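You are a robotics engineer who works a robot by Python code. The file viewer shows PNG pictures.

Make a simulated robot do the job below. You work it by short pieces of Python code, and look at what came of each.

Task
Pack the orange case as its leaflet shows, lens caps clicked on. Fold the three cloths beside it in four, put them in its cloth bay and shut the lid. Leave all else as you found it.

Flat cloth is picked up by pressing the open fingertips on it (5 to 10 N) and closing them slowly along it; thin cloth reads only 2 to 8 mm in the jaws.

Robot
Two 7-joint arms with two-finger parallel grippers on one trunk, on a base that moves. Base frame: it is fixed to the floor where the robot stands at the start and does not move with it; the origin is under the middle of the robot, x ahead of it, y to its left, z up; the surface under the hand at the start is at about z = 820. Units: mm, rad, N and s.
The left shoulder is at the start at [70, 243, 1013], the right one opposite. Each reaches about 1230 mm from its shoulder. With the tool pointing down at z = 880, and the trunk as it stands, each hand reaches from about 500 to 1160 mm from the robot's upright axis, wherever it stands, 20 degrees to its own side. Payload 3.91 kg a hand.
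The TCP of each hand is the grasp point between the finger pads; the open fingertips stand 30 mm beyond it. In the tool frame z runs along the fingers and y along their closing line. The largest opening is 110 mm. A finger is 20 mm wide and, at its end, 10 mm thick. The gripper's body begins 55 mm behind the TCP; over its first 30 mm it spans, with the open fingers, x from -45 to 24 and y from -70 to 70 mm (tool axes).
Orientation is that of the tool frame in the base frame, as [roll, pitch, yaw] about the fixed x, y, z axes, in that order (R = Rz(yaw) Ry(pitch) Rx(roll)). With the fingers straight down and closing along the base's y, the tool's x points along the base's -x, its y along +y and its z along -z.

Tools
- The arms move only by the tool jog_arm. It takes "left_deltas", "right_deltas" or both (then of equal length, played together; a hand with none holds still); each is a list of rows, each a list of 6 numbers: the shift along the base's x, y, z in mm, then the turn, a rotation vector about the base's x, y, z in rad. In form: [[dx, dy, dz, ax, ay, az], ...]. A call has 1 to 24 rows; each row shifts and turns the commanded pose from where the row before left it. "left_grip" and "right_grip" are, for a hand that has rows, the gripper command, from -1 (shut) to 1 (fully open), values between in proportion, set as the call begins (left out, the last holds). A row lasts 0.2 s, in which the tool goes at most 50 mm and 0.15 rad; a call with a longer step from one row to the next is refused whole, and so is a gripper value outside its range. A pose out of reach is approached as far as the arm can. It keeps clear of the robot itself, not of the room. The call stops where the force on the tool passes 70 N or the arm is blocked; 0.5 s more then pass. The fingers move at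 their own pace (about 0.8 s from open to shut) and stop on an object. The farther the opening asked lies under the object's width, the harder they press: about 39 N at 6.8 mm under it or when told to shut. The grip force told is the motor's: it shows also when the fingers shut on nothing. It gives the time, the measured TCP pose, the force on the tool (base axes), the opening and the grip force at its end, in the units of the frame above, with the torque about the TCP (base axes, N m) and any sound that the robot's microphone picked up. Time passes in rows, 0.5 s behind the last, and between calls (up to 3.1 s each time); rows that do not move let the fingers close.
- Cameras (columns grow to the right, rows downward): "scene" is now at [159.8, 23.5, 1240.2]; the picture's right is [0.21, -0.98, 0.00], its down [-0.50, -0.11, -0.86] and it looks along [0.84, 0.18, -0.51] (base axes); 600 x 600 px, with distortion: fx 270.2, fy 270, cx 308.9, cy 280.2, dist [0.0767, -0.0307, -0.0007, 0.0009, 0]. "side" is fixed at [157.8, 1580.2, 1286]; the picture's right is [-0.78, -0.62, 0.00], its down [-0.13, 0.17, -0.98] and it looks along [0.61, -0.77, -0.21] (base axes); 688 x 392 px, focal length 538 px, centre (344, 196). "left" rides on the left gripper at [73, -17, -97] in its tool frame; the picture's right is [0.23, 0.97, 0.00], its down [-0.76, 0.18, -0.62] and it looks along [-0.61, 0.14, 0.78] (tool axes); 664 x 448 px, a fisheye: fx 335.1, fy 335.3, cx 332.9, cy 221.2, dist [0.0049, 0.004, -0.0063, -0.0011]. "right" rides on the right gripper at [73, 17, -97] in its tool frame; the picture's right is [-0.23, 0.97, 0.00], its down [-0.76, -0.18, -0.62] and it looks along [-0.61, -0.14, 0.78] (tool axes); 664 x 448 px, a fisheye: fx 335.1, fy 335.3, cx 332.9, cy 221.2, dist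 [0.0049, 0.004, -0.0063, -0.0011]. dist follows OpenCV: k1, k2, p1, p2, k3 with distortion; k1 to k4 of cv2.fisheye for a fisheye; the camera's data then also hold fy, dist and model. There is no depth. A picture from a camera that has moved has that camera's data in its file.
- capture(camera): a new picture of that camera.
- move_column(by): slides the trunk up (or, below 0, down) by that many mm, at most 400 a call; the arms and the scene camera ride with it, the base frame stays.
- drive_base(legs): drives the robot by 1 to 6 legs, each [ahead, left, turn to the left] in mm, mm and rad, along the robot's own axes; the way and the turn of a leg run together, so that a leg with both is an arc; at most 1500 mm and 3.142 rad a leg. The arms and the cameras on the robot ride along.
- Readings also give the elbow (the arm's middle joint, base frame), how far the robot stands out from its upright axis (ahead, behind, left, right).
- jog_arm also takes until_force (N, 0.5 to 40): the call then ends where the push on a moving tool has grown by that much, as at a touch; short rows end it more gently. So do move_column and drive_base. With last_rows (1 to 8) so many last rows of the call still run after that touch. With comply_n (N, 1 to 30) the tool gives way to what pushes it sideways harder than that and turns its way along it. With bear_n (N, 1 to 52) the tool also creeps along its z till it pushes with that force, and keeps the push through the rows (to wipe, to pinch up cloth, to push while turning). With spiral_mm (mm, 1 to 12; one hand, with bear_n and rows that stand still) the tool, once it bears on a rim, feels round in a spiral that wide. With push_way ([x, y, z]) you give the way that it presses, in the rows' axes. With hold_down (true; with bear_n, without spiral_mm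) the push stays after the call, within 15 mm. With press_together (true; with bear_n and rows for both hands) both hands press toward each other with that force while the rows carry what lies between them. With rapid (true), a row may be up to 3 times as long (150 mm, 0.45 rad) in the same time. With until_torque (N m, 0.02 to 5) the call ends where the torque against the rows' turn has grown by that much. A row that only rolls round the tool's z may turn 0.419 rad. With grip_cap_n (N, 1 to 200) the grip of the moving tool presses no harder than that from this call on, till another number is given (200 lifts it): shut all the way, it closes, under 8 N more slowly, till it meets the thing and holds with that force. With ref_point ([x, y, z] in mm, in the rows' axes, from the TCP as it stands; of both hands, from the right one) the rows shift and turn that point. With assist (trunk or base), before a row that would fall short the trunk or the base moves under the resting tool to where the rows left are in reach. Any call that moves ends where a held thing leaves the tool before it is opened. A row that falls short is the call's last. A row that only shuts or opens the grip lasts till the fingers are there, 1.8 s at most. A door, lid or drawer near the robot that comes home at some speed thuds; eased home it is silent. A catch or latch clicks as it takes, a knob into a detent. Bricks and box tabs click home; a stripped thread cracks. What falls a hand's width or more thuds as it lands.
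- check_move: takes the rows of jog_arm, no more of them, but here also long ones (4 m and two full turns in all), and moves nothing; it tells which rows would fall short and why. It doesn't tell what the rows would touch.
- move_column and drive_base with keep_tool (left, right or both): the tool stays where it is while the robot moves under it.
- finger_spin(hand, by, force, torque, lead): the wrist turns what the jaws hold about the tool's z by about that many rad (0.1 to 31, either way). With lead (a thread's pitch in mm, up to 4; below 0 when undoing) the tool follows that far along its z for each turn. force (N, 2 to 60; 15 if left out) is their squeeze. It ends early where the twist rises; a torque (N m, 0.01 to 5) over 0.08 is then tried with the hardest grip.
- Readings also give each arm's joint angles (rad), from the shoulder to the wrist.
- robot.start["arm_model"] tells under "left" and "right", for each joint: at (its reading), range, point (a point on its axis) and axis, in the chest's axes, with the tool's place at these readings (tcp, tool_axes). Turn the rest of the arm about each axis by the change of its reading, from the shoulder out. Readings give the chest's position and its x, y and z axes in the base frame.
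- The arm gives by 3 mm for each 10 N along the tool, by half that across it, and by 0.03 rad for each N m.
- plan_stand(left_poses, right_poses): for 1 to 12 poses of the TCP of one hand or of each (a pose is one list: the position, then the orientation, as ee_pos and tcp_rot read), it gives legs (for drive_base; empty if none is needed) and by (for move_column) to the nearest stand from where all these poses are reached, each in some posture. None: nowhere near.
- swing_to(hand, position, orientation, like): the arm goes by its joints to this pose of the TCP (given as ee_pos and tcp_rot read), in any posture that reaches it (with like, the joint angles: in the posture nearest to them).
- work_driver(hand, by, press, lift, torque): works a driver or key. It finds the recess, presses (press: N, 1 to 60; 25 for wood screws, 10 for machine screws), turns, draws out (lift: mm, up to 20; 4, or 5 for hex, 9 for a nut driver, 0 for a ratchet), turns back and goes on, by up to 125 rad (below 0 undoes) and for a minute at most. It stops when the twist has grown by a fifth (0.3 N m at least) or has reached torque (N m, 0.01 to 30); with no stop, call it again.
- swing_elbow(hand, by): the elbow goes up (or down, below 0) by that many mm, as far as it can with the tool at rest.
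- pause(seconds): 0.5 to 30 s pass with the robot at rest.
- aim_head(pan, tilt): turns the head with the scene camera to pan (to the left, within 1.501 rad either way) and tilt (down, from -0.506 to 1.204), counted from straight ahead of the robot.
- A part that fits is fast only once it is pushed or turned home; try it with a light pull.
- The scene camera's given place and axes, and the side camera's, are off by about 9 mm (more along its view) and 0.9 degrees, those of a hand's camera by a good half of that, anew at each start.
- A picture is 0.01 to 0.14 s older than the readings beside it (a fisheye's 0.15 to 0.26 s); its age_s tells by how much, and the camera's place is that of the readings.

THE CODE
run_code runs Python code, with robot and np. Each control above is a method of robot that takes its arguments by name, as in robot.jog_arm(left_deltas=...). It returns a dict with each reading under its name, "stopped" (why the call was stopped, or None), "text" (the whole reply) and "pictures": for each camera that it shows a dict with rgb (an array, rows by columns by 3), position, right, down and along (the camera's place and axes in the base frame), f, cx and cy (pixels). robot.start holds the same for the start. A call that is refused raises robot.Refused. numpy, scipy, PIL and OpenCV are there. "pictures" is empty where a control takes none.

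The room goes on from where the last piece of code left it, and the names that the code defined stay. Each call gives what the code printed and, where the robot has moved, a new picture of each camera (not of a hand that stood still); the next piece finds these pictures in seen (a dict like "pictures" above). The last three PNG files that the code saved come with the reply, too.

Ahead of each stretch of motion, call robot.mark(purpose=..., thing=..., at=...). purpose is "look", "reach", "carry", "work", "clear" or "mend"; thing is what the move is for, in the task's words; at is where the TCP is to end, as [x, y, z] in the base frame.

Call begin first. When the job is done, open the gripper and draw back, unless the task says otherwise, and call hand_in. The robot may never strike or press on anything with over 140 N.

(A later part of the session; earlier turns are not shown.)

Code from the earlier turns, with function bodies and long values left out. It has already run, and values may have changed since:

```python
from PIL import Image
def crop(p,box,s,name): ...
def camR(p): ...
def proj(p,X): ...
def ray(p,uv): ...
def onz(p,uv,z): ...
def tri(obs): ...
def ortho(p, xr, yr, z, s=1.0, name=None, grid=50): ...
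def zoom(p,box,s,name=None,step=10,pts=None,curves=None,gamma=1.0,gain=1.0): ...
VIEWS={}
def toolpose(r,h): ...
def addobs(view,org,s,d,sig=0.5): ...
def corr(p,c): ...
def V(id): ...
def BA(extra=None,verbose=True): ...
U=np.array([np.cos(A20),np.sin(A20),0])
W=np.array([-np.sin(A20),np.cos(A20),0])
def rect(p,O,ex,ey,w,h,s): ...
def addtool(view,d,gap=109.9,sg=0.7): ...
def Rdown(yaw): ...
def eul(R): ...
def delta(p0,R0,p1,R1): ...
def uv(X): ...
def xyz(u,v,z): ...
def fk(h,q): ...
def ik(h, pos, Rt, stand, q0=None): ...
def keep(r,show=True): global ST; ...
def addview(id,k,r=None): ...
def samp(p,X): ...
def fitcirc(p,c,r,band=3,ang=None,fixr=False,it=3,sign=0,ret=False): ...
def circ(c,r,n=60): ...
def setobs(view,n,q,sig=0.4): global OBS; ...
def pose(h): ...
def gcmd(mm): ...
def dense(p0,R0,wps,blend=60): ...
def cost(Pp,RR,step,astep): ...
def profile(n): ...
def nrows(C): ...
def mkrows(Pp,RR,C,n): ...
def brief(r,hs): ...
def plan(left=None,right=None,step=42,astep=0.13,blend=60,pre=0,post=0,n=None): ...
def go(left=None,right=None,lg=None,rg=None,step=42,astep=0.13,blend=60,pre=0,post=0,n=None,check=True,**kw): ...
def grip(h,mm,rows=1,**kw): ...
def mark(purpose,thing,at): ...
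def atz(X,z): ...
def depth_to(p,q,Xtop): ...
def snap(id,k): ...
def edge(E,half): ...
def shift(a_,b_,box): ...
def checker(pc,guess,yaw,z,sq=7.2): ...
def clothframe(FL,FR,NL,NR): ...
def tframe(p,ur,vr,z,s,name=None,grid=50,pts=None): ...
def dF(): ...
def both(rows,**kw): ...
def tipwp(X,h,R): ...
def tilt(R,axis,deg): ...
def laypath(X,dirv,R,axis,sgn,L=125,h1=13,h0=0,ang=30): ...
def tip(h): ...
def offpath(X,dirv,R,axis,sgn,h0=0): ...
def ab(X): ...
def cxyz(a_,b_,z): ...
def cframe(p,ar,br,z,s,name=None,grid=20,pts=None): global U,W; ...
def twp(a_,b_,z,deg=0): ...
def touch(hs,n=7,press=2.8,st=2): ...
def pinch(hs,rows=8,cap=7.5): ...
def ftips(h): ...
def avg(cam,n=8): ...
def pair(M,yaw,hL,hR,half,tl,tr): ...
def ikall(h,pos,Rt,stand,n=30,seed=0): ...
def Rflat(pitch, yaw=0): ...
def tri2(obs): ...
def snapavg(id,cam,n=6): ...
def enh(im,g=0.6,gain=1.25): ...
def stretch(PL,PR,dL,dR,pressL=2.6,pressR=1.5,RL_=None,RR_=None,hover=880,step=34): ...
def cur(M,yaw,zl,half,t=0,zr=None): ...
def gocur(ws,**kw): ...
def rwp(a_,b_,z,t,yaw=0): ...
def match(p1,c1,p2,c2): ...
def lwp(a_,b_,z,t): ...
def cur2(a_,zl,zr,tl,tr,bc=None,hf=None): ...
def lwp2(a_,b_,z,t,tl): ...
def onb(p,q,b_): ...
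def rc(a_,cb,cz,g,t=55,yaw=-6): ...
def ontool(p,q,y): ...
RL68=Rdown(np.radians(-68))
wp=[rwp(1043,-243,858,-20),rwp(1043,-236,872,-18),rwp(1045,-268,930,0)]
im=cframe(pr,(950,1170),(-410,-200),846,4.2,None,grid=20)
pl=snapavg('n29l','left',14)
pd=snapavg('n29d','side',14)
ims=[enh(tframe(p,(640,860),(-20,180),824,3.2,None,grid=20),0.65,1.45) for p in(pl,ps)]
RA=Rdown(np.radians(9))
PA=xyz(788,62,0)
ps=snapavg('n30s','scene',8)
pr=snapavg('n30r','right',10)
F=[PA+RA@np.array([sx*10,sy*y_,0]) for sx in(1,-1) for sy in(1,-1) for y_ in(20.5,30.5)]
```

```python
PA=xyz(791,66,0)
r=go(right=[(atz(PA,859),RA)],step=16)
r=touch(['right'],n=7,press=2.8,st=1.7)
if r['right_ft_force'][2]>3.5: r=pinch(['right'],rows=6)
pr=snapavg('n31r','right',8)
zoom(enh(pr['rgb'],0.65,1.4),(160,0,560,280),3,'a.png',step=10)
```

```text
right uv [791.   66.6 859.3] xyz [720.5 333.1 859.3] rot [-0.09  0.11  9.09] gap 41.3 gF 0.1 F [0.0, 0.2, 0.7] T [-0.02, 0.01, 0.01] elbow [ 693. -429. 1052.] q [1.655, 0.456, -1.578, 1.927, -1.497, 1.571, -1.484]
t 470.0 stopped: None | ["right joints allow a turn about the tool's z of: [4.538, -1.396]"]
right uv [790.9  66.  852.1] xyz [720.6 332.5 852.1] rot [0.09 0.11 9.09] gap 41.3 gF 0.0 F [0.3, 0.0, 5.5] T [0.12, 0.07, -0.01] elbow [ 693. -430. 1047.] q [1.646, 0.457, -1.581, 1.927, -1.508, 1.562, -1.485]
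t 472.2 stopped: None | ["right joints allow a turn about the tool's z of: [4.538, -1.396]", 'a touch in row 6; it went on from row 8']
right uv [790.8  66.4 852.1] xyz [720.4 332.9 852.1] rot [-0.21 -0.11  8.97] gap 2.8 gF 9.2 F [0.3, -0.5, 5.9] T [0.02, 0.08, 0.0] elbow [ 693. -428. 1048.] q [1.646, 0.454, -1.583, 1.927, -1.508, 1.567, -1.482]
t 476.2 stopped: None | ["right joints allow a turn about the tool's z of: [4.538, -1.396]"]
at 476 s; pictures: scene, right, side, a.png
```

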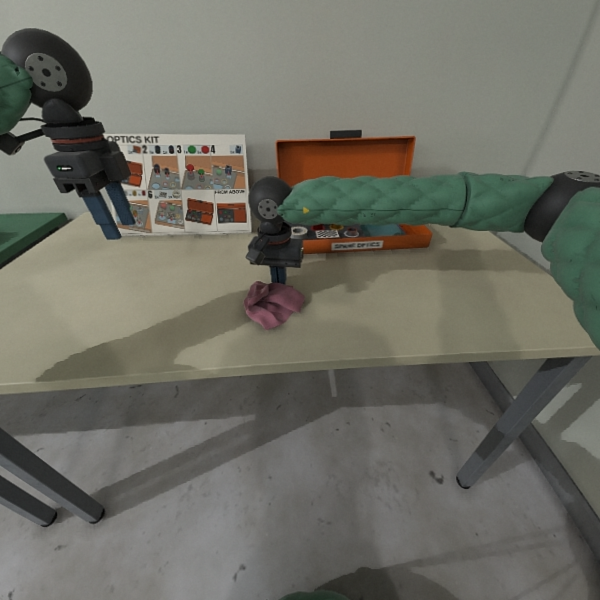

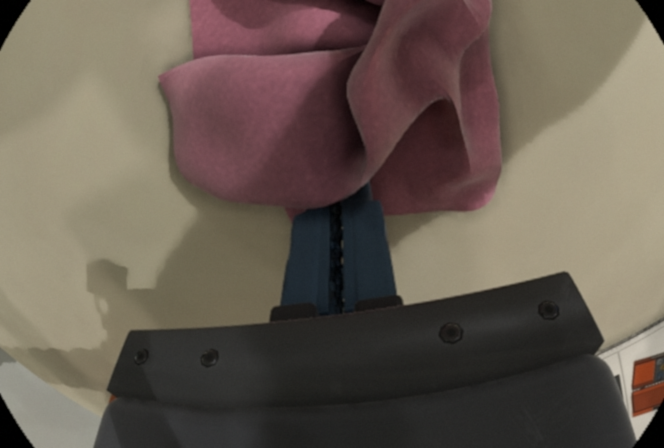

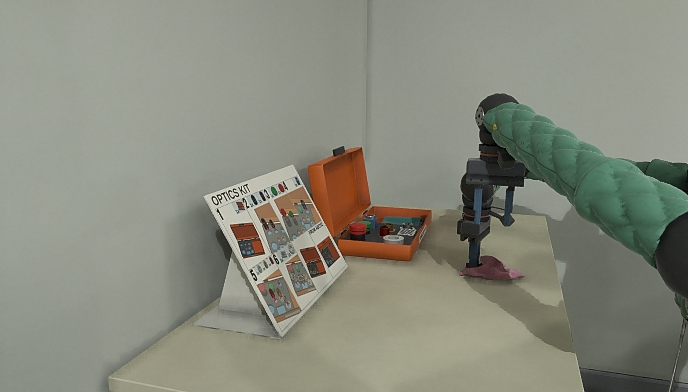

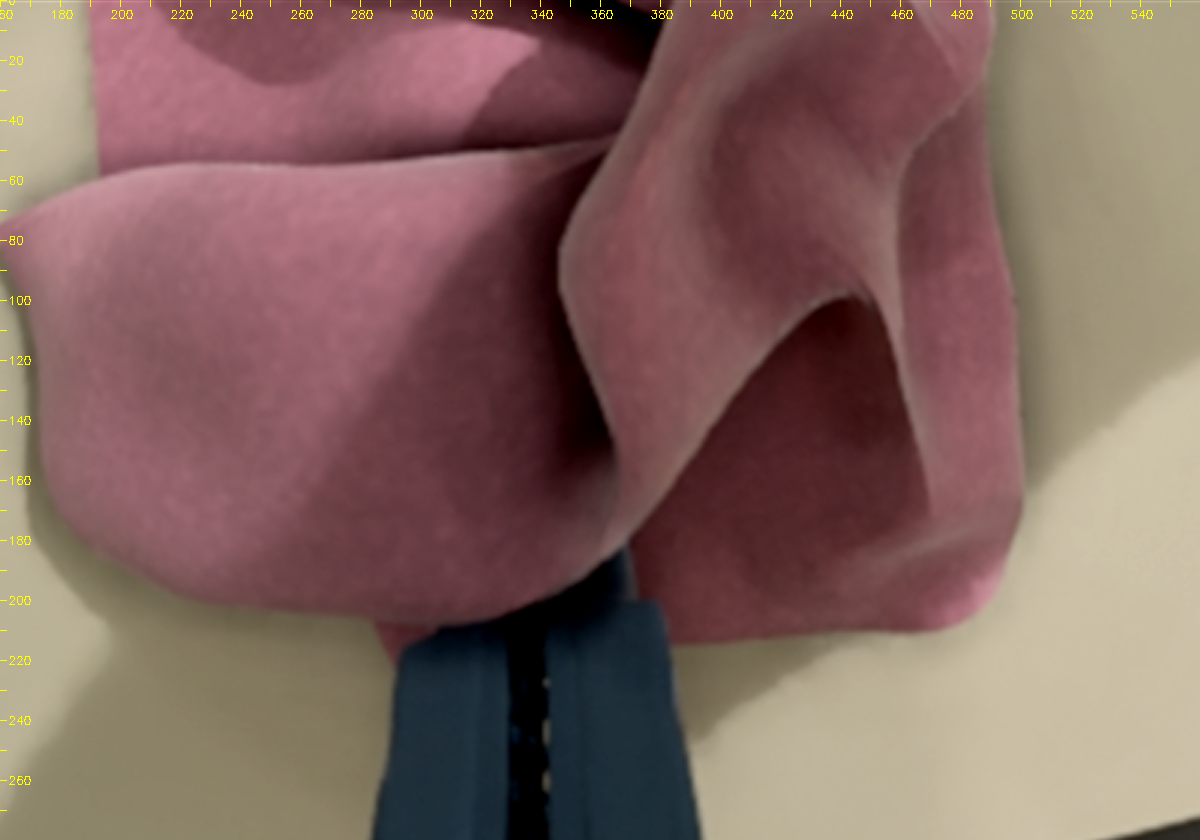

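```python
w=tipwp(xyz(800,60,0),335,RA)
mark('carry','pink cloth',w[0])
r=go(right=[tipwp(xyz(798,70,0),60,RA),tipwp(xyz(790,80,0),180,RA),w],step=34,blend=40)
ps=snapavg('n32s','scene',12); pr=snapavg('n32r','right',8); pl=snapavg('n32l','left',8); pd=snapavg('n32d','side',8)
zoom(enh(ps['rgb'],0.65,1.4),(210,140,340,320),5.5,'a.png',step=10)
zoom(enh(pr['rgb'],0.65,1.4),(200,0,480,260),3.8,'b.png',step=10)
zoom(enh(pd['rgb'],0.7,1.3),(440,120,540,290),5.5,'c.png',step=10)
```

```text
right uv [ 800.3   60.6 1182.4] xyz [ 731.3  330.7 1182.4] rot [0.09 0.11 9.03] gap 2.4 gF 9.2 F [-0.2, -0.1, -0.5] T [0.0, -0.02, -0.01] elbow [ 642. -405. 1252.] q [2.059, 0.408, -1.48, 1.67, -1.093, 1.787, -1.618]
t 479.2 stopped: None | ["right joints allow a turn about the tool's z of: [5.236, -1.396]"]
at 480 s; pictures: scene, right, side, a.png, b.png, c.png
```

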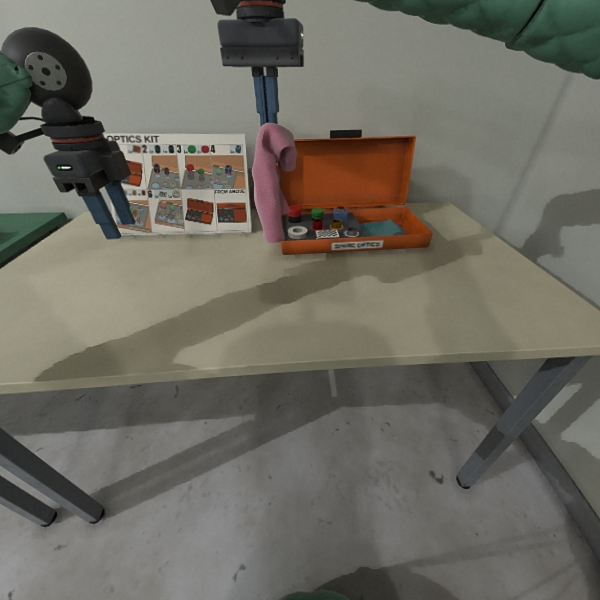

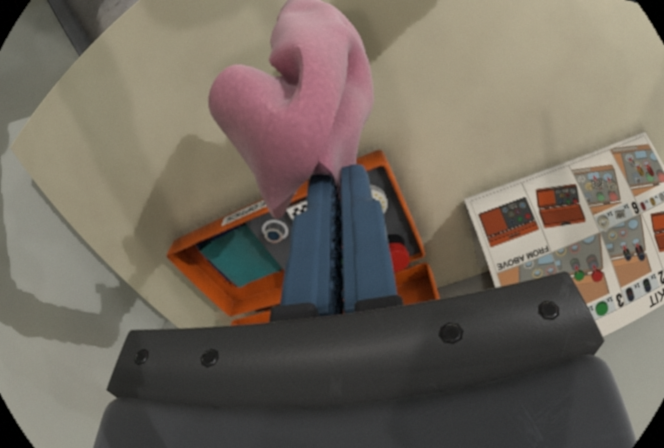

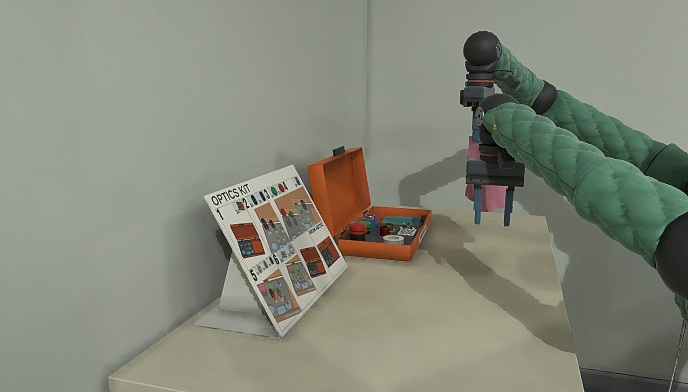

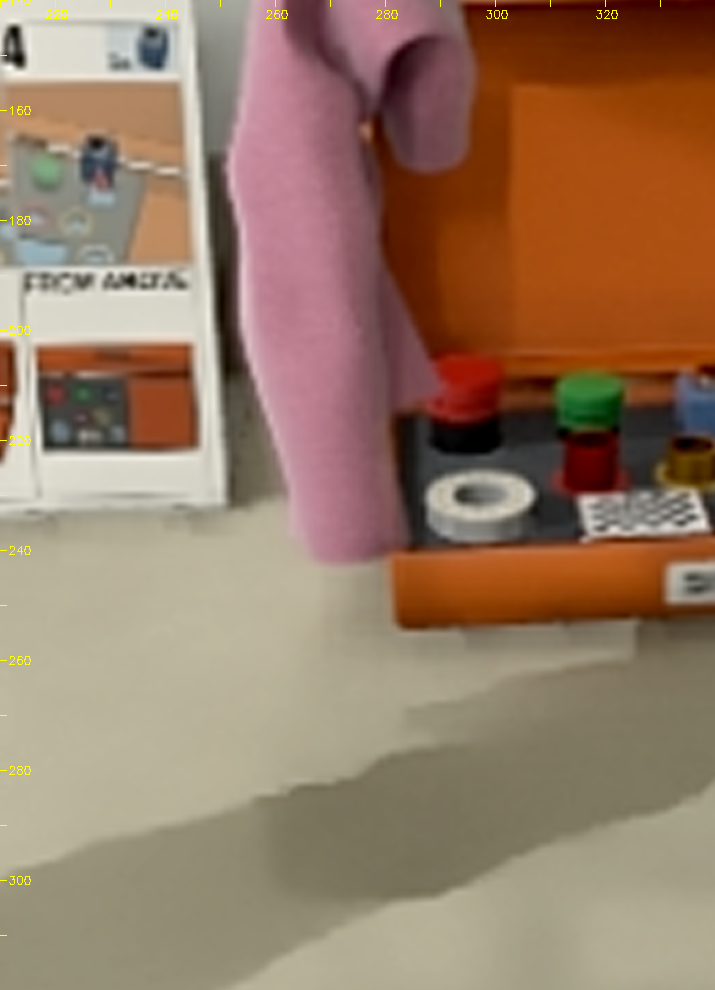

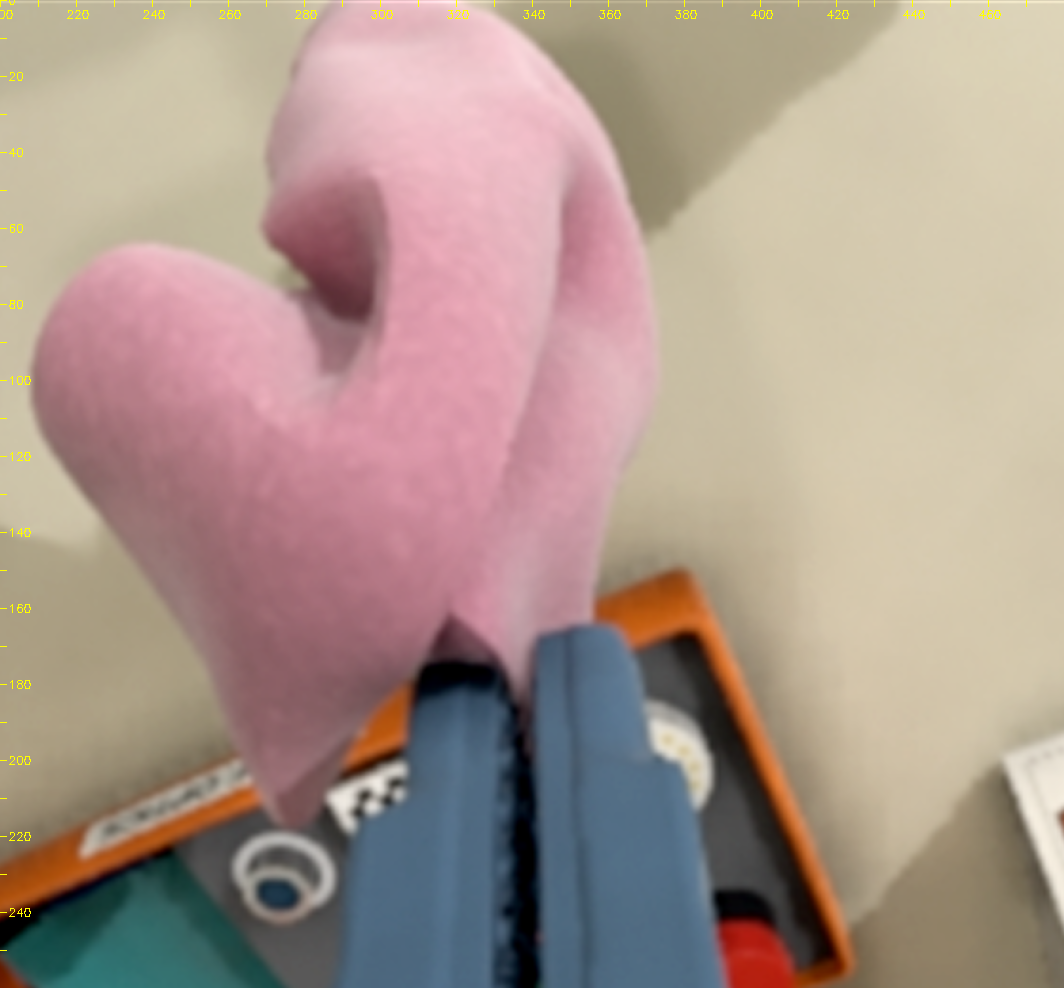

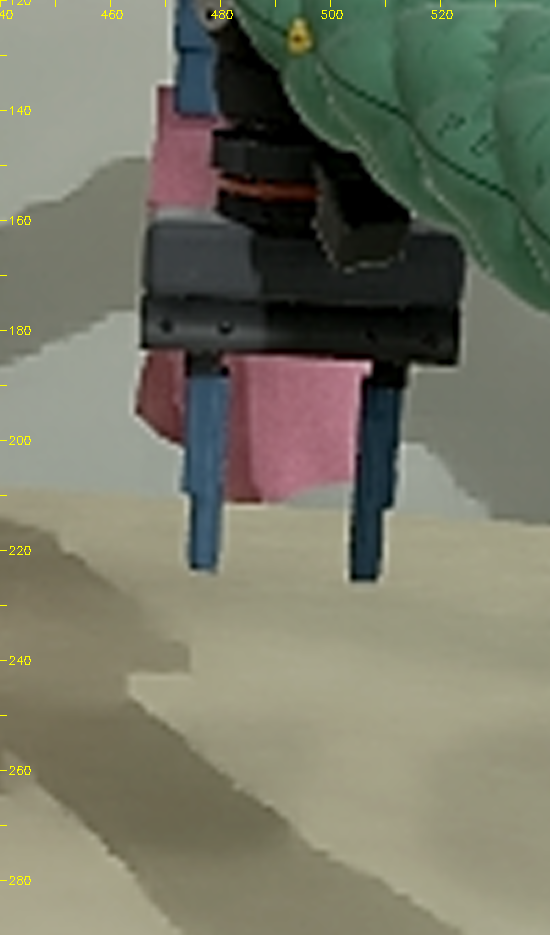

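```python
ps=snapavg('n32s','scene',20)
zoom(enh(ps['rgb'],0.9,1.45),(235,105,315,250),7.5,'a.png',step=10)
def onu(p,q,u_):
    d_=ray(p,np.array([q],float))[0]; t=(u_-p['position']@U)/(d_@U); return p['position']+t*d_
for q in [(272,242),(290,212),(290,170),(252,170),(272,125),(283,238)]: print(q,[uv(onu(ps,q,u_)).round(0).tolist() for u_ in(730,770,810)])
zoom(enh(pr['rgb'],1.2,1.5),(200,0,400,240),4.6,'b.png',step=10)
```

```text
(272, 242) [[730.0, 67.0, 984.0], [770.0, 71.0, 962.0], [810.0, 75.0, 941.0]]
(290, 212) [[730.0, 31.0, 1041.0], [770.0, 32.0, 1025.0], [810.0, 32.0, 1008.0]]
(290, 170) [[730.0, 28.0, 1110.0], [770.0, 28.0, 1100.0], [810.0, 29.0, 1089.0]]
(252, 170) [[730.0, 87.0, 1111.0], [770.0, 93.0, 1100.0], [810.0, 98.0, 1090.0]]
(272, 125) [[730.0, 50.0, 1171.0], [770.0, 53.0, 1165.0], [810.0, 55.0, 1160.0]]
(283, 238) [[730.0, 46.0, 992.0], [770.0, 48.0, 971.0], [810.0, 51.0, 950.0]]
at 480 s; pictures: a.png, b.png
```

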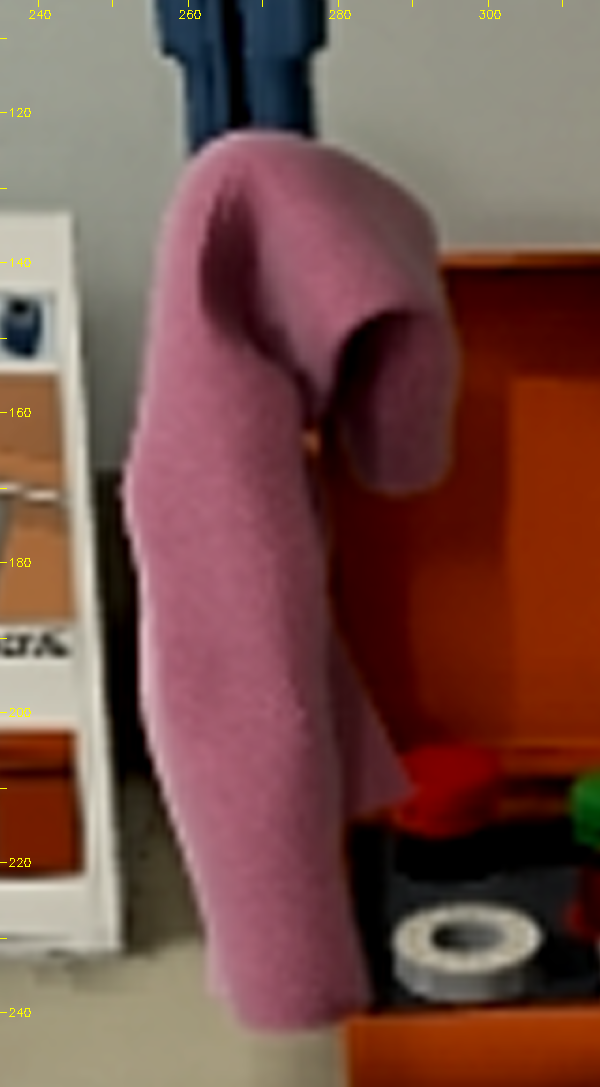

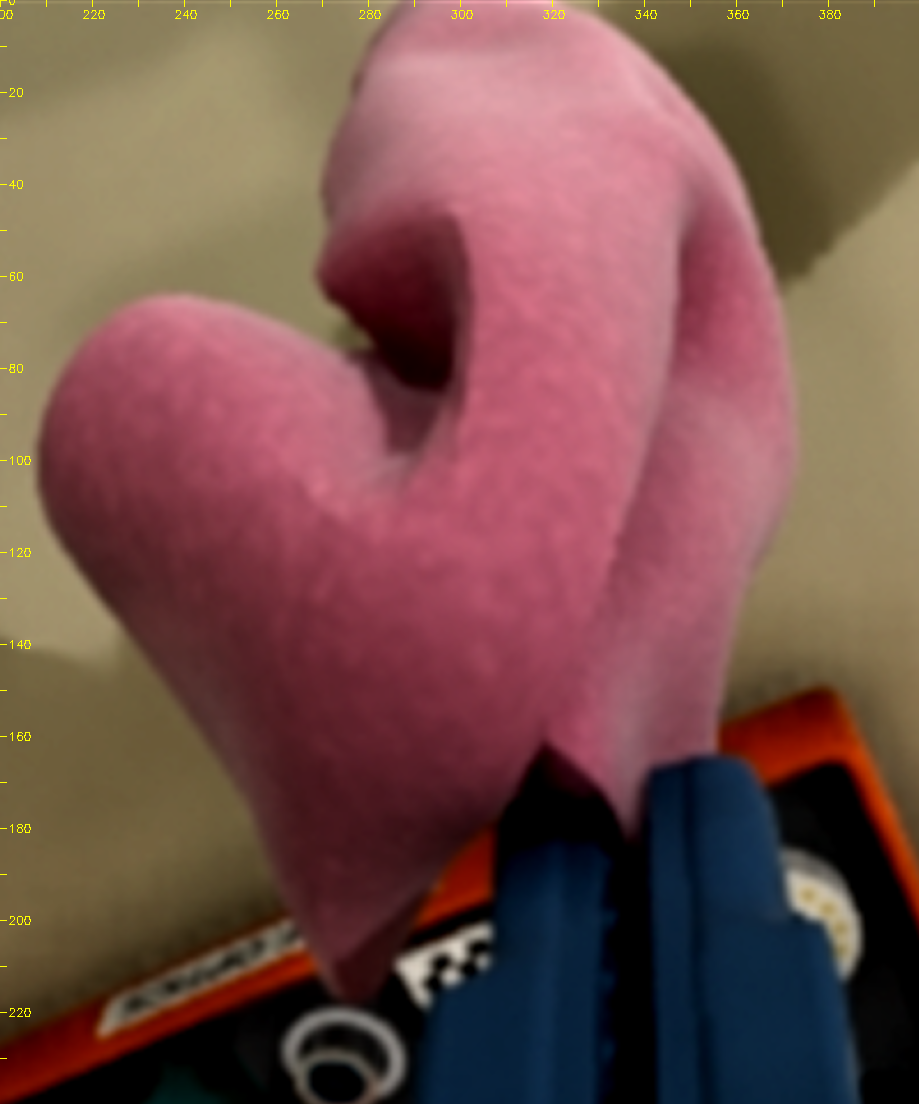

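```python
RLs=tilt(Rdown(np.radians(19.7-90)),U,-72); print(RLs[:,2]@W,RLs[:,0])
w=(xyz(765,275,1085),RLs)
mark('look','pink cloth',w[0])
r=go(left=[w],step=42,astep=0.14)
ps=snapavg('n33s','scene',12); pl=snapavg('n33l','left',12); pd=snapavg('n33d','side',12)
zoom(enh(pl['rgb'],0.8,1.4),(190,0,470,300),3.6,'a.png',step=10)
zoom(enh(pd['rgb'],0.8,1.35),(440,120,540,230),8,'c.png',step=10)
```

```text
-0.9510565162951535 [-0.1   0.29 -0.95]
left uv [ 764.6  275.5 1085.2] xyz [ 624.3  520.4 1085.2] rot [  0.61 -71.79 -70.39] gap 46.2 gF 0.1 F [0.0, 1.3, 0.4] T [-0.02, 0.0, -0.08] elbow [ 391.  768. 1011.] q [1.504, 1.269, -1.204, 2.046, 2.627, -0.965, -0.965]
t 482.2 stopped: None | ["left joints allow a turn about the tool's z of: [2.618, -4.189]"]
at 483 s; pictures: scene, left, side, a.png, c.png
```

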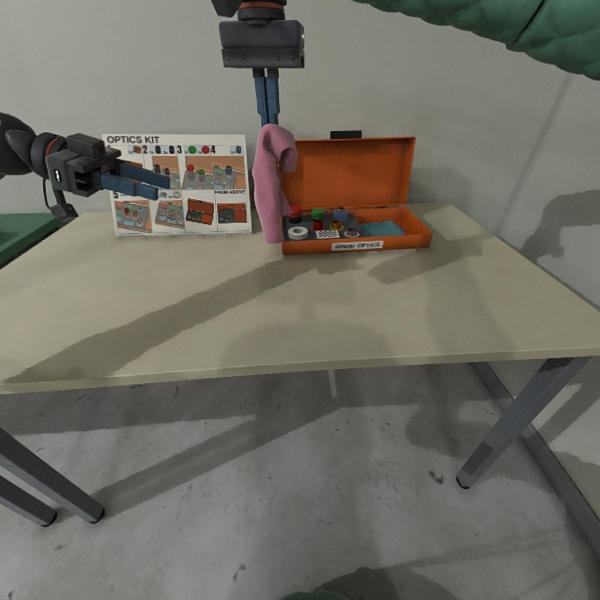

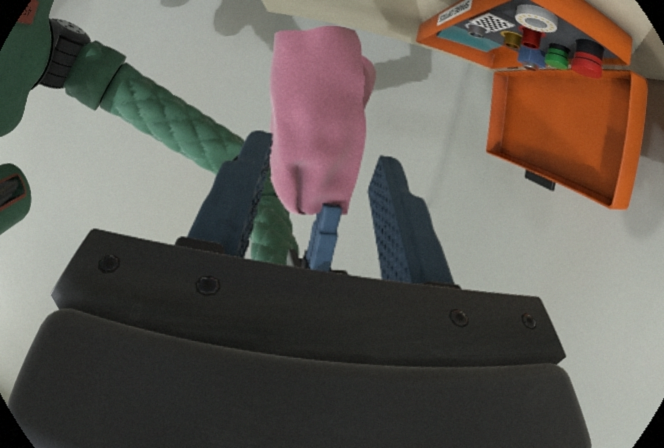

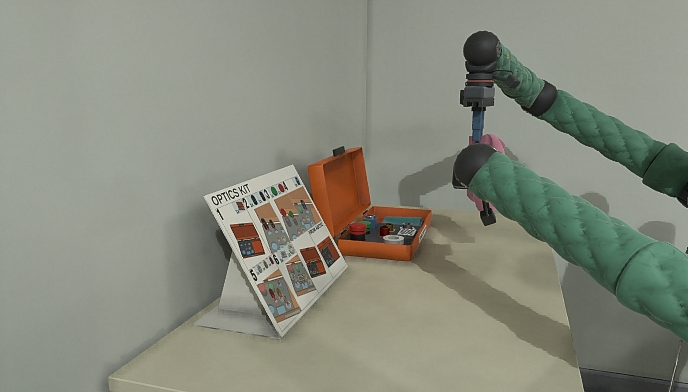

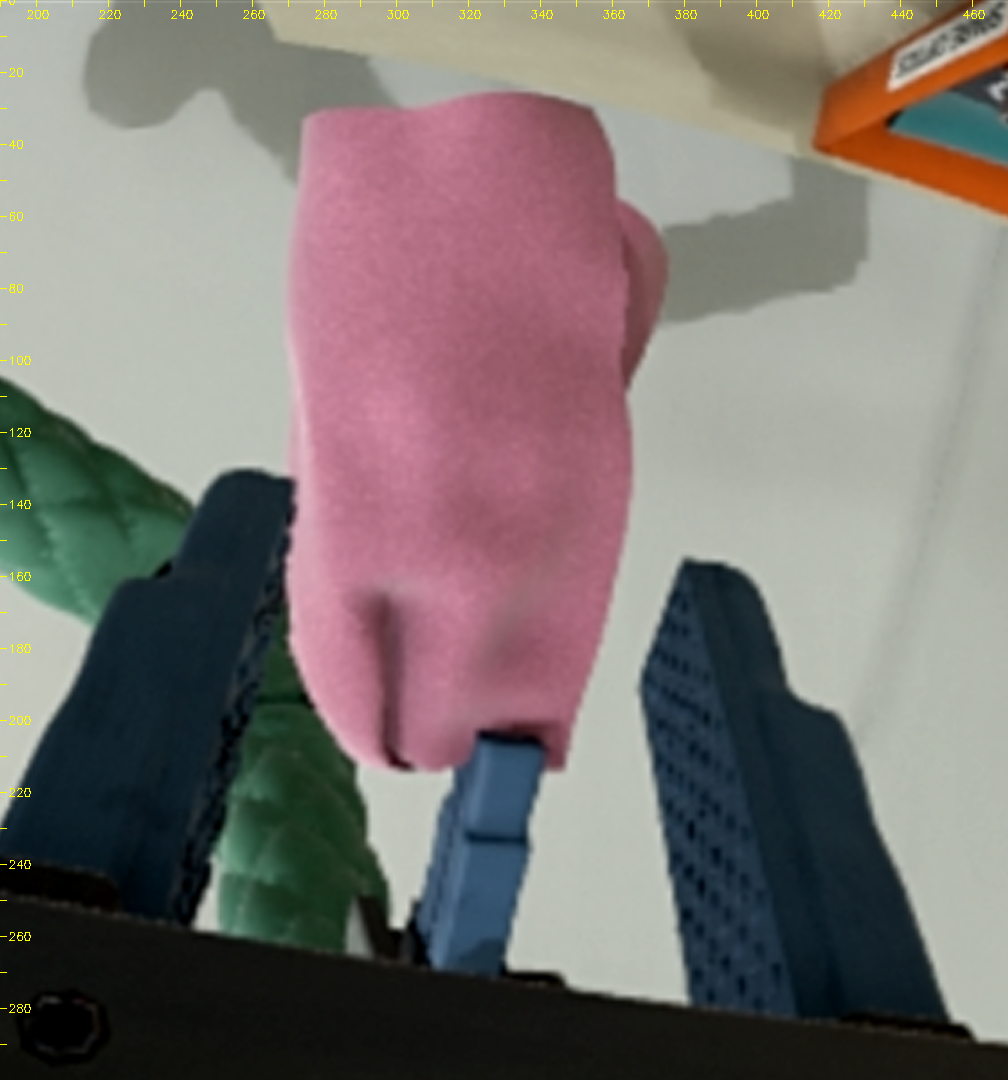

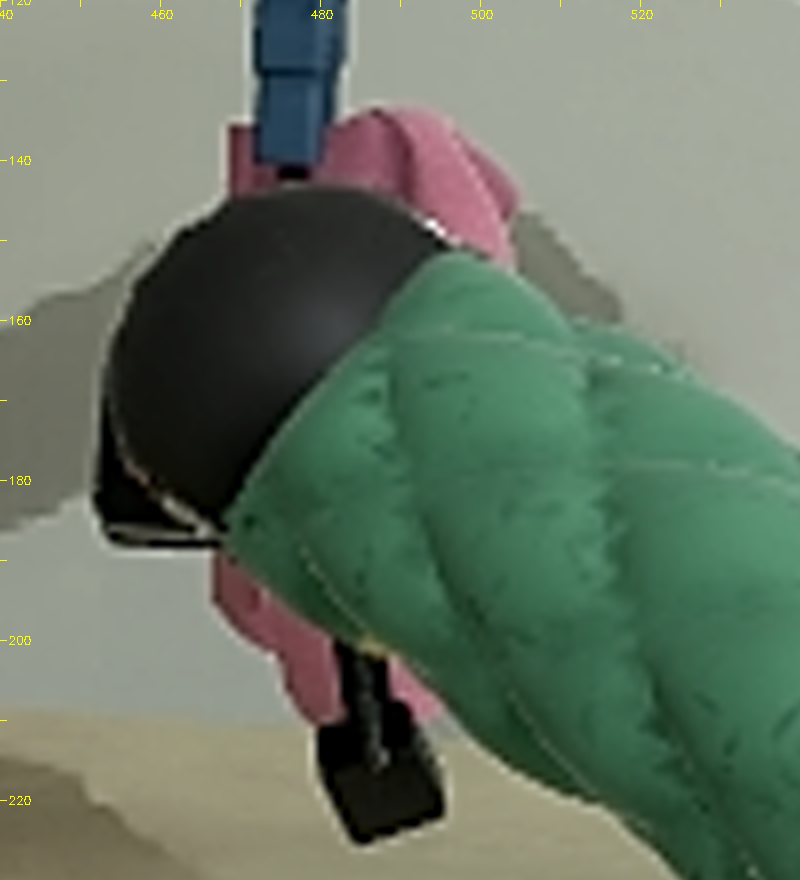

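```python
pl=snapavg('n33l','left',24)
im=zoom(pl['rgb'],(260,10,400,130),8,None,step=10).astype(float)
im=np.clip((im-np.array([90,40,60]))*np.array([2.2,2.6,2.4]),0,255).astype(np.uint8); Image.fromarray(im).save('a.png')
def onv(p,q,v_):
    d_=ray(p,np.array([q],float))[0]; t=(v_-p['position']@W)/(d_@W); return p['position']+t*d_
print(uv(pl['position']))
for q in [(354,29),(360,42),(330,26),(275,33),(364,110),(375,73),(362,56)]: print(q,[uv(onv(pl,q,v_)).round(0).tolist() for v_ in(90,70,50,30)])
pr=V('n32r'); print(proj(pr,np.array([xyz(810,32,1008),xyz(790,32,1016)])))
zoom(enh(V('n32d')['rgb'],0.8,1.35),(455,175,520,220),16,'c.png',step=5)
```

```text
[ 749.15  393.4  1047.85]
(354, 29) [[780.0, 90.0, 980.0], [782.0, 70.0, 976.0], [785.0, 50.0, 971.0], [787.0, 30.0, 967.0]]
(360, 42) [[788.0, 90.0, 991.0], [791.0, 70.0, 987.0], [793.0, 50.0, 983.0], [796.0, 30.0, 980.0]]
(330, 26) [[759.0, 90.0, 983.0], [760.0, 70.0, 978.0], [761.0, 50.0, 974.0], [761.0, 30.0, 970.0]]
(275, 33) [[714.0, 90.0, 998.0], [711.0, 70.0, 995.0], [709.0, 50.0, 992.0], [706.0, 30.0, 988.0]]
(364, 110) [[805.0, 90.0, 1051.0], [809.0, 70.0, 1051.0], [813.0, 50.0, 1051.0], [817.0, 30.0, 1052.0]]
(375, 73) [[808.0, 90.0, 1015.0], [811.0, 70.0, 1013.0], [815.0, 50.0, 1011.0], [819.0, 30.0, 1009.0]]
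(362, 56) [[793.0, 90.0, 1003.0], [796.0, 70.0, 1000.0], [798.0, 50.0, 997.0], [801.0, 30.0, 994.0]]
[[311.11 115.5 ]
 [299.73  98.12]]
at 483 s; pictures: a.png, c.png
```

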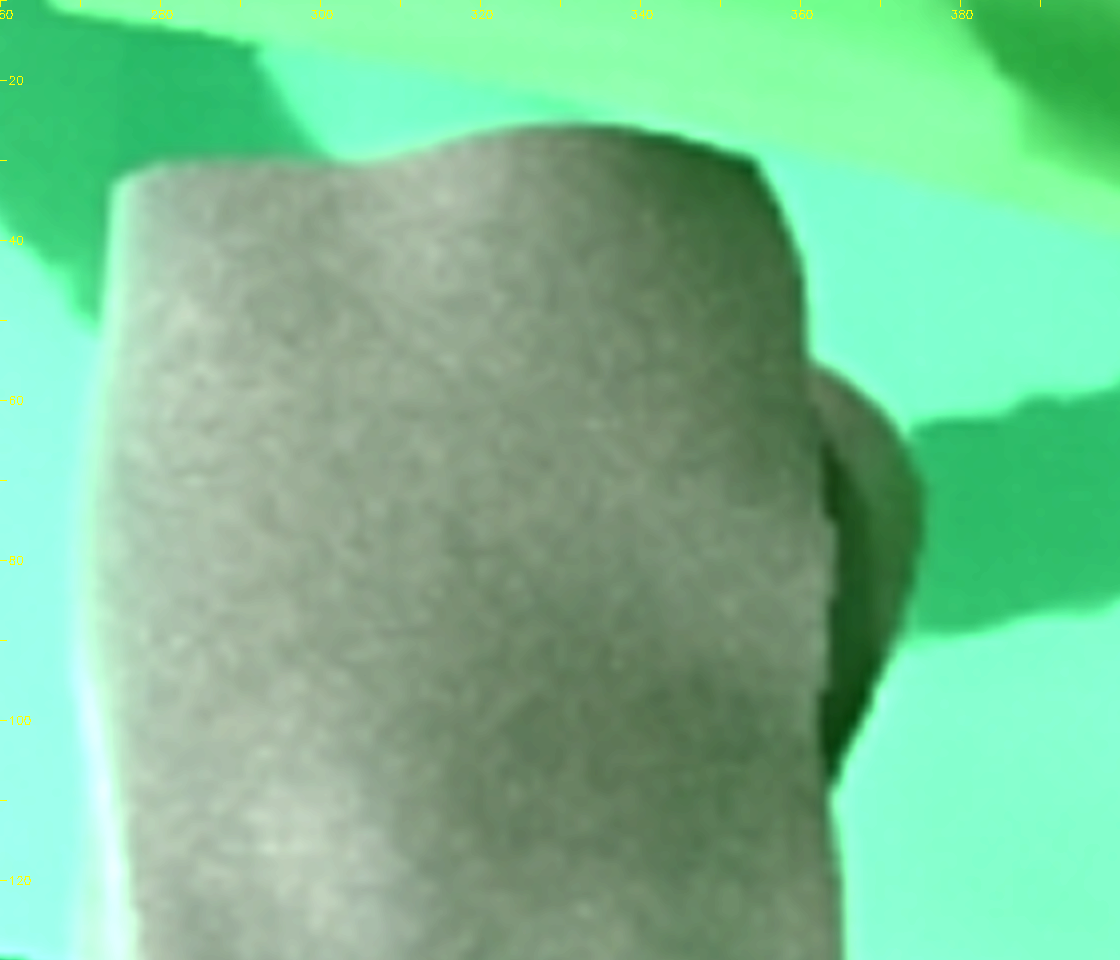

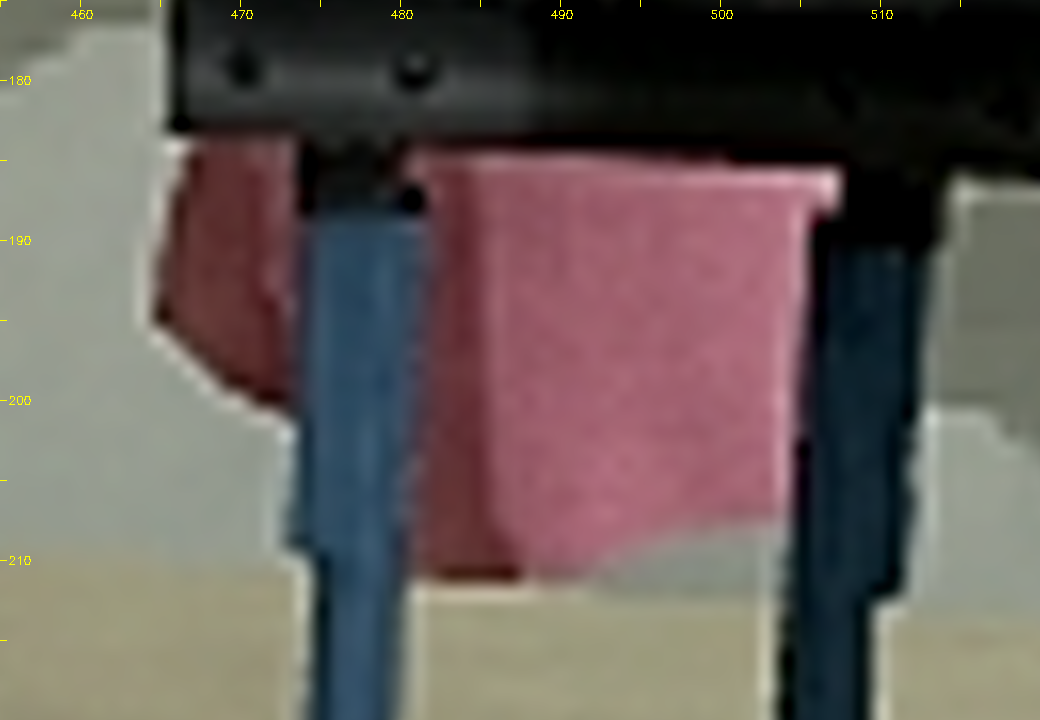

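```python
p0,R0=pose('right')
w=(xyz(790,55,1195),Rdown(np.radians(84)))
mark('mend','pink cloth',w[0])
wl=(xyz(790,215,1035),RLs)
r=go(right=[w],left=[wl],rg=None,lg=36,step=30,astep=0.13,post=2)
ps=snapavg('n34s','scene',16); pl=snapavg('n34l','left',16)
zoom(enh(pl['rgb'],0.9,1.4),(190,0,470,300),3.6,'a.png',step=10)
zoom(enh(ps['rgb'],0.9,1.45),(225,105,325,250),7.5,'b.png',step=10)
```

```text
left uv [ 790.4  214.6 1034.7] xyz [ 669.3  472.  1034.7] rot [  0.49 -72.08 -70.91] gap 36.0 gF 0.0 F [-0.4, 1.2, 0.6] T [0.03, 0.0, 0.0] elbow [443. 746. 996.] q [1.466, 1.168, -1.262, 2.044, 2.56, -0.86, -0.981]
right uv [ 790.2   55.8 1194.9] xyz [ 723.5  322.7 1194.9] rot [ 0.09  0.   83.63] gap 2.4 gF 9.2 F [-0.1, -0.3, -0.7] T [0.08, -0.01, -0.05] elbow [ 649. -407. 1238.] q [2.021, 0.412, -1.405, 1.681, -1.112, 1.845, -2.887]
t 485.7 stopped: None | ["left joints allow a turn about the tool's z of: [2.443, -4.189]", "right joints allow a turn about the tool's z of: [6.283, -0.175]"]
at 487 s; pictures: scene, right, left, side, a.png, b.png
```

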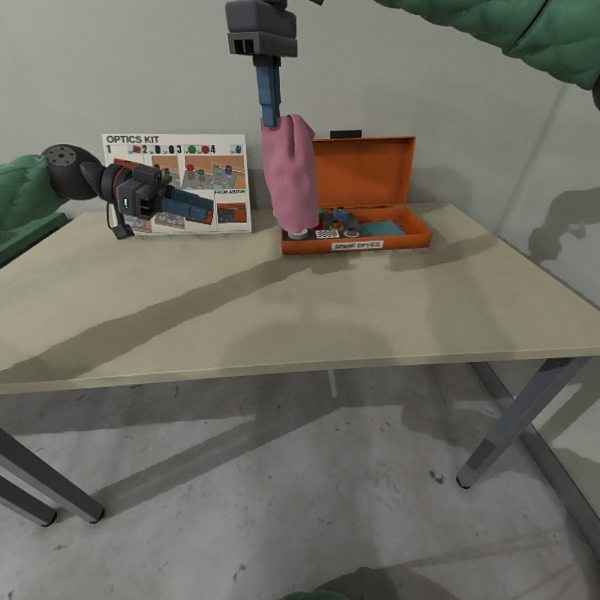

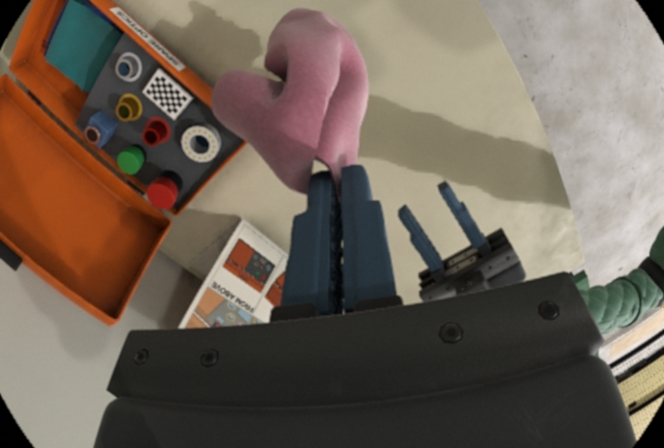

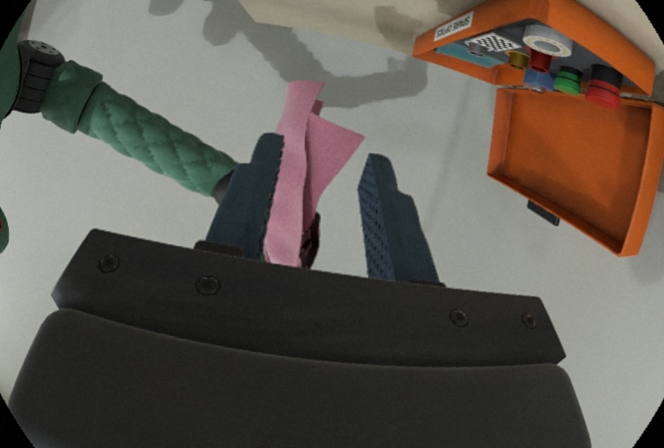

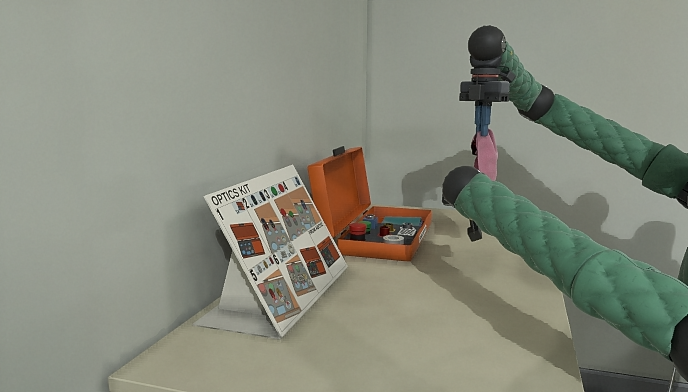

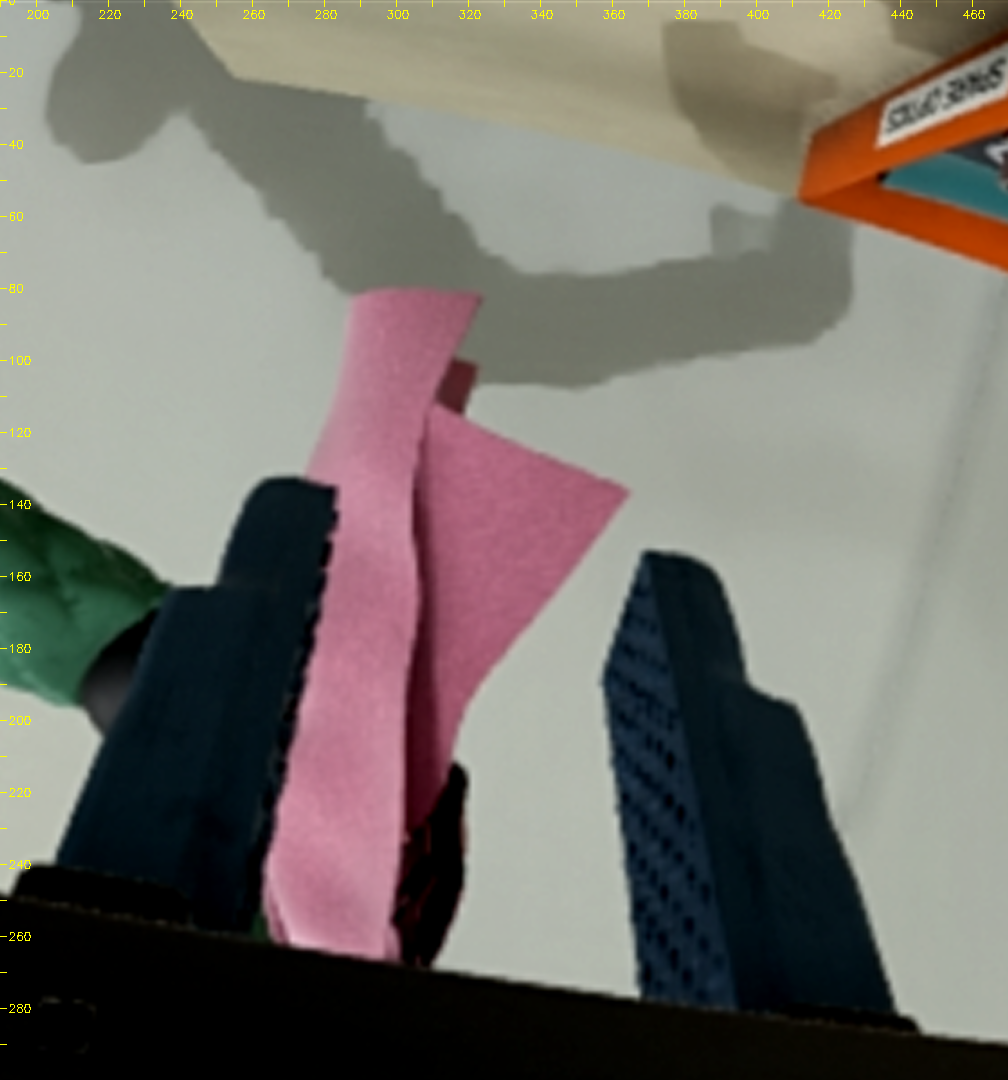

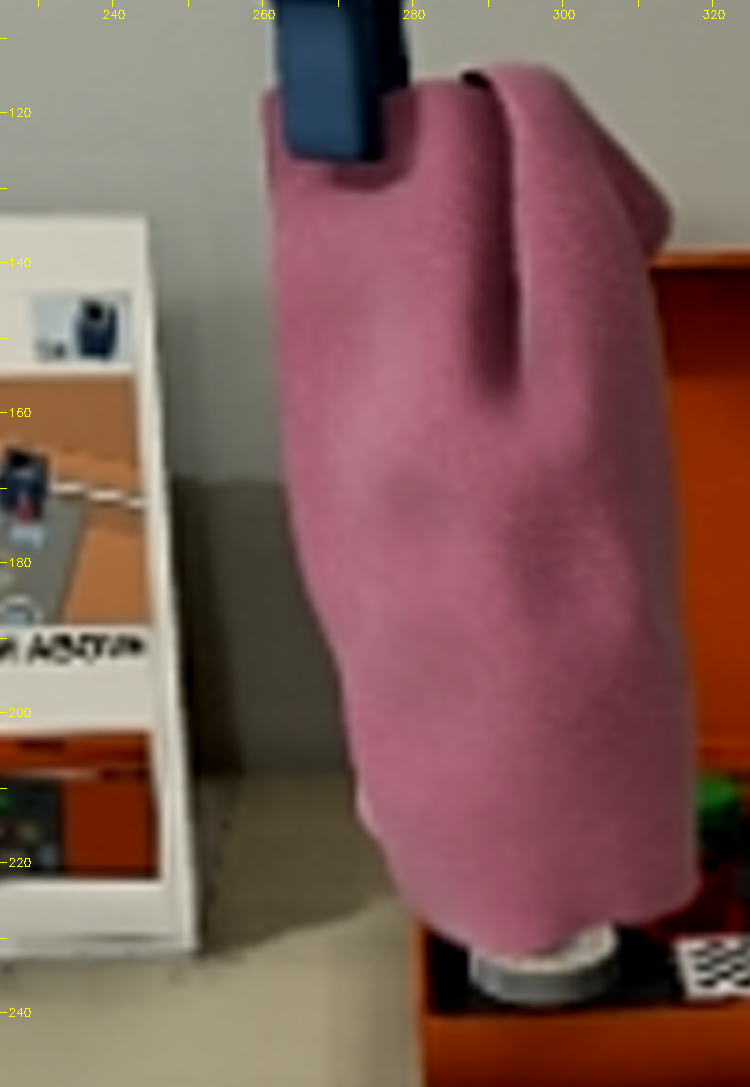

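```python
pA,RA_=VIEWS['n32r'][2]; pB,RB_=pose('right'); dRm=RB_@RA_.T
def moved(p):
    q=dict(p); q['position']=pB+dRm@(np.array(p['position'])-pA)
    for k in('right','down','along'): q[k]=dRm@np.array(p[k])
    return q
pl33=moved(V('n33l')); ps33=moved(V('n33s'))
for nm,o in [('B',[(pl,(324,82)),(pl33,(354,30))]),('B scene',[(pl,(324,82)),(ps,(279,226))]),('C',[(pl,(365,137)),(ps33,(290,211))]),('edge',[(pl,(309,113)),(ps,(273,213))])]:
    X,er=tri2(o); print(nm,uv(X).round(1),er)
print('edge AB'); match(pl,[(316,98),(309,113),(305,135),(306,165),(302,210)],ps,[(279,226),(273,213),(270,195),(264,175),(262,150)])
def uvm(p1,c1,p2,c2):
    c2=np.array(c2,float); t=np.linspace(0,len(c2)-1,200); C2=np.stack([np.interp(t,np.arange(len(c2)),c2[:,k]) for k in range(2)],-1)
    for q in c1:
        res=[tri2([(p1,q),(p2,q2)]) for q2 in C2]; i=int(np.argmin([e[0] for X,e in res])); print(q,C2[i].round(1),uv(res[i][0]).round(1),res[i][1])
uvm(pl,[(324,82),(316,98),(309,113),(305,135),(306,165),(302,210)],ps,[(284,230),(279,226),(273,213),(270,195),(264,175),(262,150)])
print('hem'); uvm(pl,[(315,81),(305,80),(295,81),(288,83)],ps,[(279,226),(284,230),(291,232.5),(297,232),(303,228),(317,224)])
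print(uv(pl['position']))
```

```text
B [788.8  39.7 985.6] [1.0, 1.0]
B scene [788.7  56.  987. ] [1.9, 1.9]
C [ 825.5   75.8 1019. ] [2.3, 2.3]
edge [ 782.4   64.9 1015.5] [3.6, 3.6]
edge AB
(316, 98) [277.2 222.1] [785.9  29.8 999.5] [0.1, 0.1]
(309, 113) [274.7 216.6] [ 782.9   33.7 1012.4] [0.1, 0.1]
(305, 135) [272.1 207.8] [ 783.3   37.  1030. ] [0.0, 0.0]
(306, 165) [269.9 194.8] [ 788.8   39.1 1053.3] [0.2, 0.2]
(302, 210) [263.9 174.1] [ 792.6   46.5 1089.1] [0.1, 0.1]
(324, 82) [281.4 227.9] [788.   51.4 985.1] [0.0, 0.0]
(316, 98) [277.2 222. ] [784.3  58.6 999.6] [0.1, 0.1]
(309, 113) [274.7 216.8] [ 781.1   62.2 1012.3] [0.1, 0.1]
(305, 135) [272.1 207.8] [ 781.4   65.7 1030. ] [0.0, 0.0]
(306, 165) [269.9 194.7] [ 786.8   68.  1053.4] [0.1, 0.1]
(302, 210) [263.9 173.9] [ 790.4   75.4 1089.3] [0.1, 0.1]
hem
(315, 81) [283.  229.2] [780.7  47.8 985.6] [0.0, 0.0]
(305, 80) [286.  230.7] [772.4  41.8 986.2] [0.0, 0.0]
(295, 81) [288.1 231.5] [764.1  37.4 988.5] [0.0, 0.0]
(288, 83) [287.9 231.4] [758.6  37.6 991.3] [0.0, 0.0]
[776.21 332.57 997.24]
at 487 s; pictures: none, as the robot has not moved
```

```python
def Rh(az,tl):  # tool points along -(dir) where dir = W rotated toward U by az; tl = tilt from straight down
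    return tilt(tilt(Rdown(np.radians(19.7-90)),U,-tl),[0,0,1],-az)
RG=Rh(30,86); print(RG[:,2]@U,RG[:,2]@W,RG[2,2])
TG=xyz(772,38,995)
wp=[(TG-85*RG[:,2],RG),(TG-58*RG[:,2],RG)]
print(robot.check_move(**plan(wp+[(TG-30*RG[:,2],RG)],None,step=30))['text'][:300])
mark('reach','pink cloth',TG-30*RG[:,2])
r=go(left=wp,lg=32,step=30,astep=0.12,blend=20)
ps=snapavg('n35s','scene',16); pl=snapavg('n35l','left',16)
F=[TG+RG@np.array([sx*10,sy*16,0]) for sx in(1,-1) for sy in(1,-1)]
zoom(enh(pl['rgb'],0.9,1.4),(190,40,470,300),4,'a.png',step=10,pts=proj(pl,np.array(F)))
zoom(enh(ps['rgb'],0.9,1.45),(225,170,335,260),10,'b.png',step=10,pts=proj(ps,np.array(F)))
```

```text
-0.49878202512991204 -0.8639158094271043 -0.0697564737441253
every row is in reach
left uv [ 808.2  141.4 1010.3] xyz [ 711.1  409.3 1010.3] rot [ -0.61 -82.28 -91.31] gap 32.2 gF 0.0 F [0.0, 1.3, 1.3] T [0.15, -0.02, 0.02] elbow [541. 668. 910.] q [1.232, 0.906, -1.066, 1.874, 2.707, -1.124, -1.19]
t 489.2 stopped: stopped in row 7 (left hand): the arm was blocked (forearm on something outside); the commanded pose is now the measured one | ["left joints allow a turn about the tool's z of: [2.443, -4.189]", 'the left forearm leant on something, up to 51 N', 'hardest press of base, trunk or arm so far: 47 N', 'stops so far: 1', 'stopped in row 7 (left hand): the arm was blocked (forearm on something outside); the commanded pose is now the measured one']
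at 491 s; hardest press of base, trunk or arm so far: 47 N; pictures: scene, left, side, a.png, b.png
```

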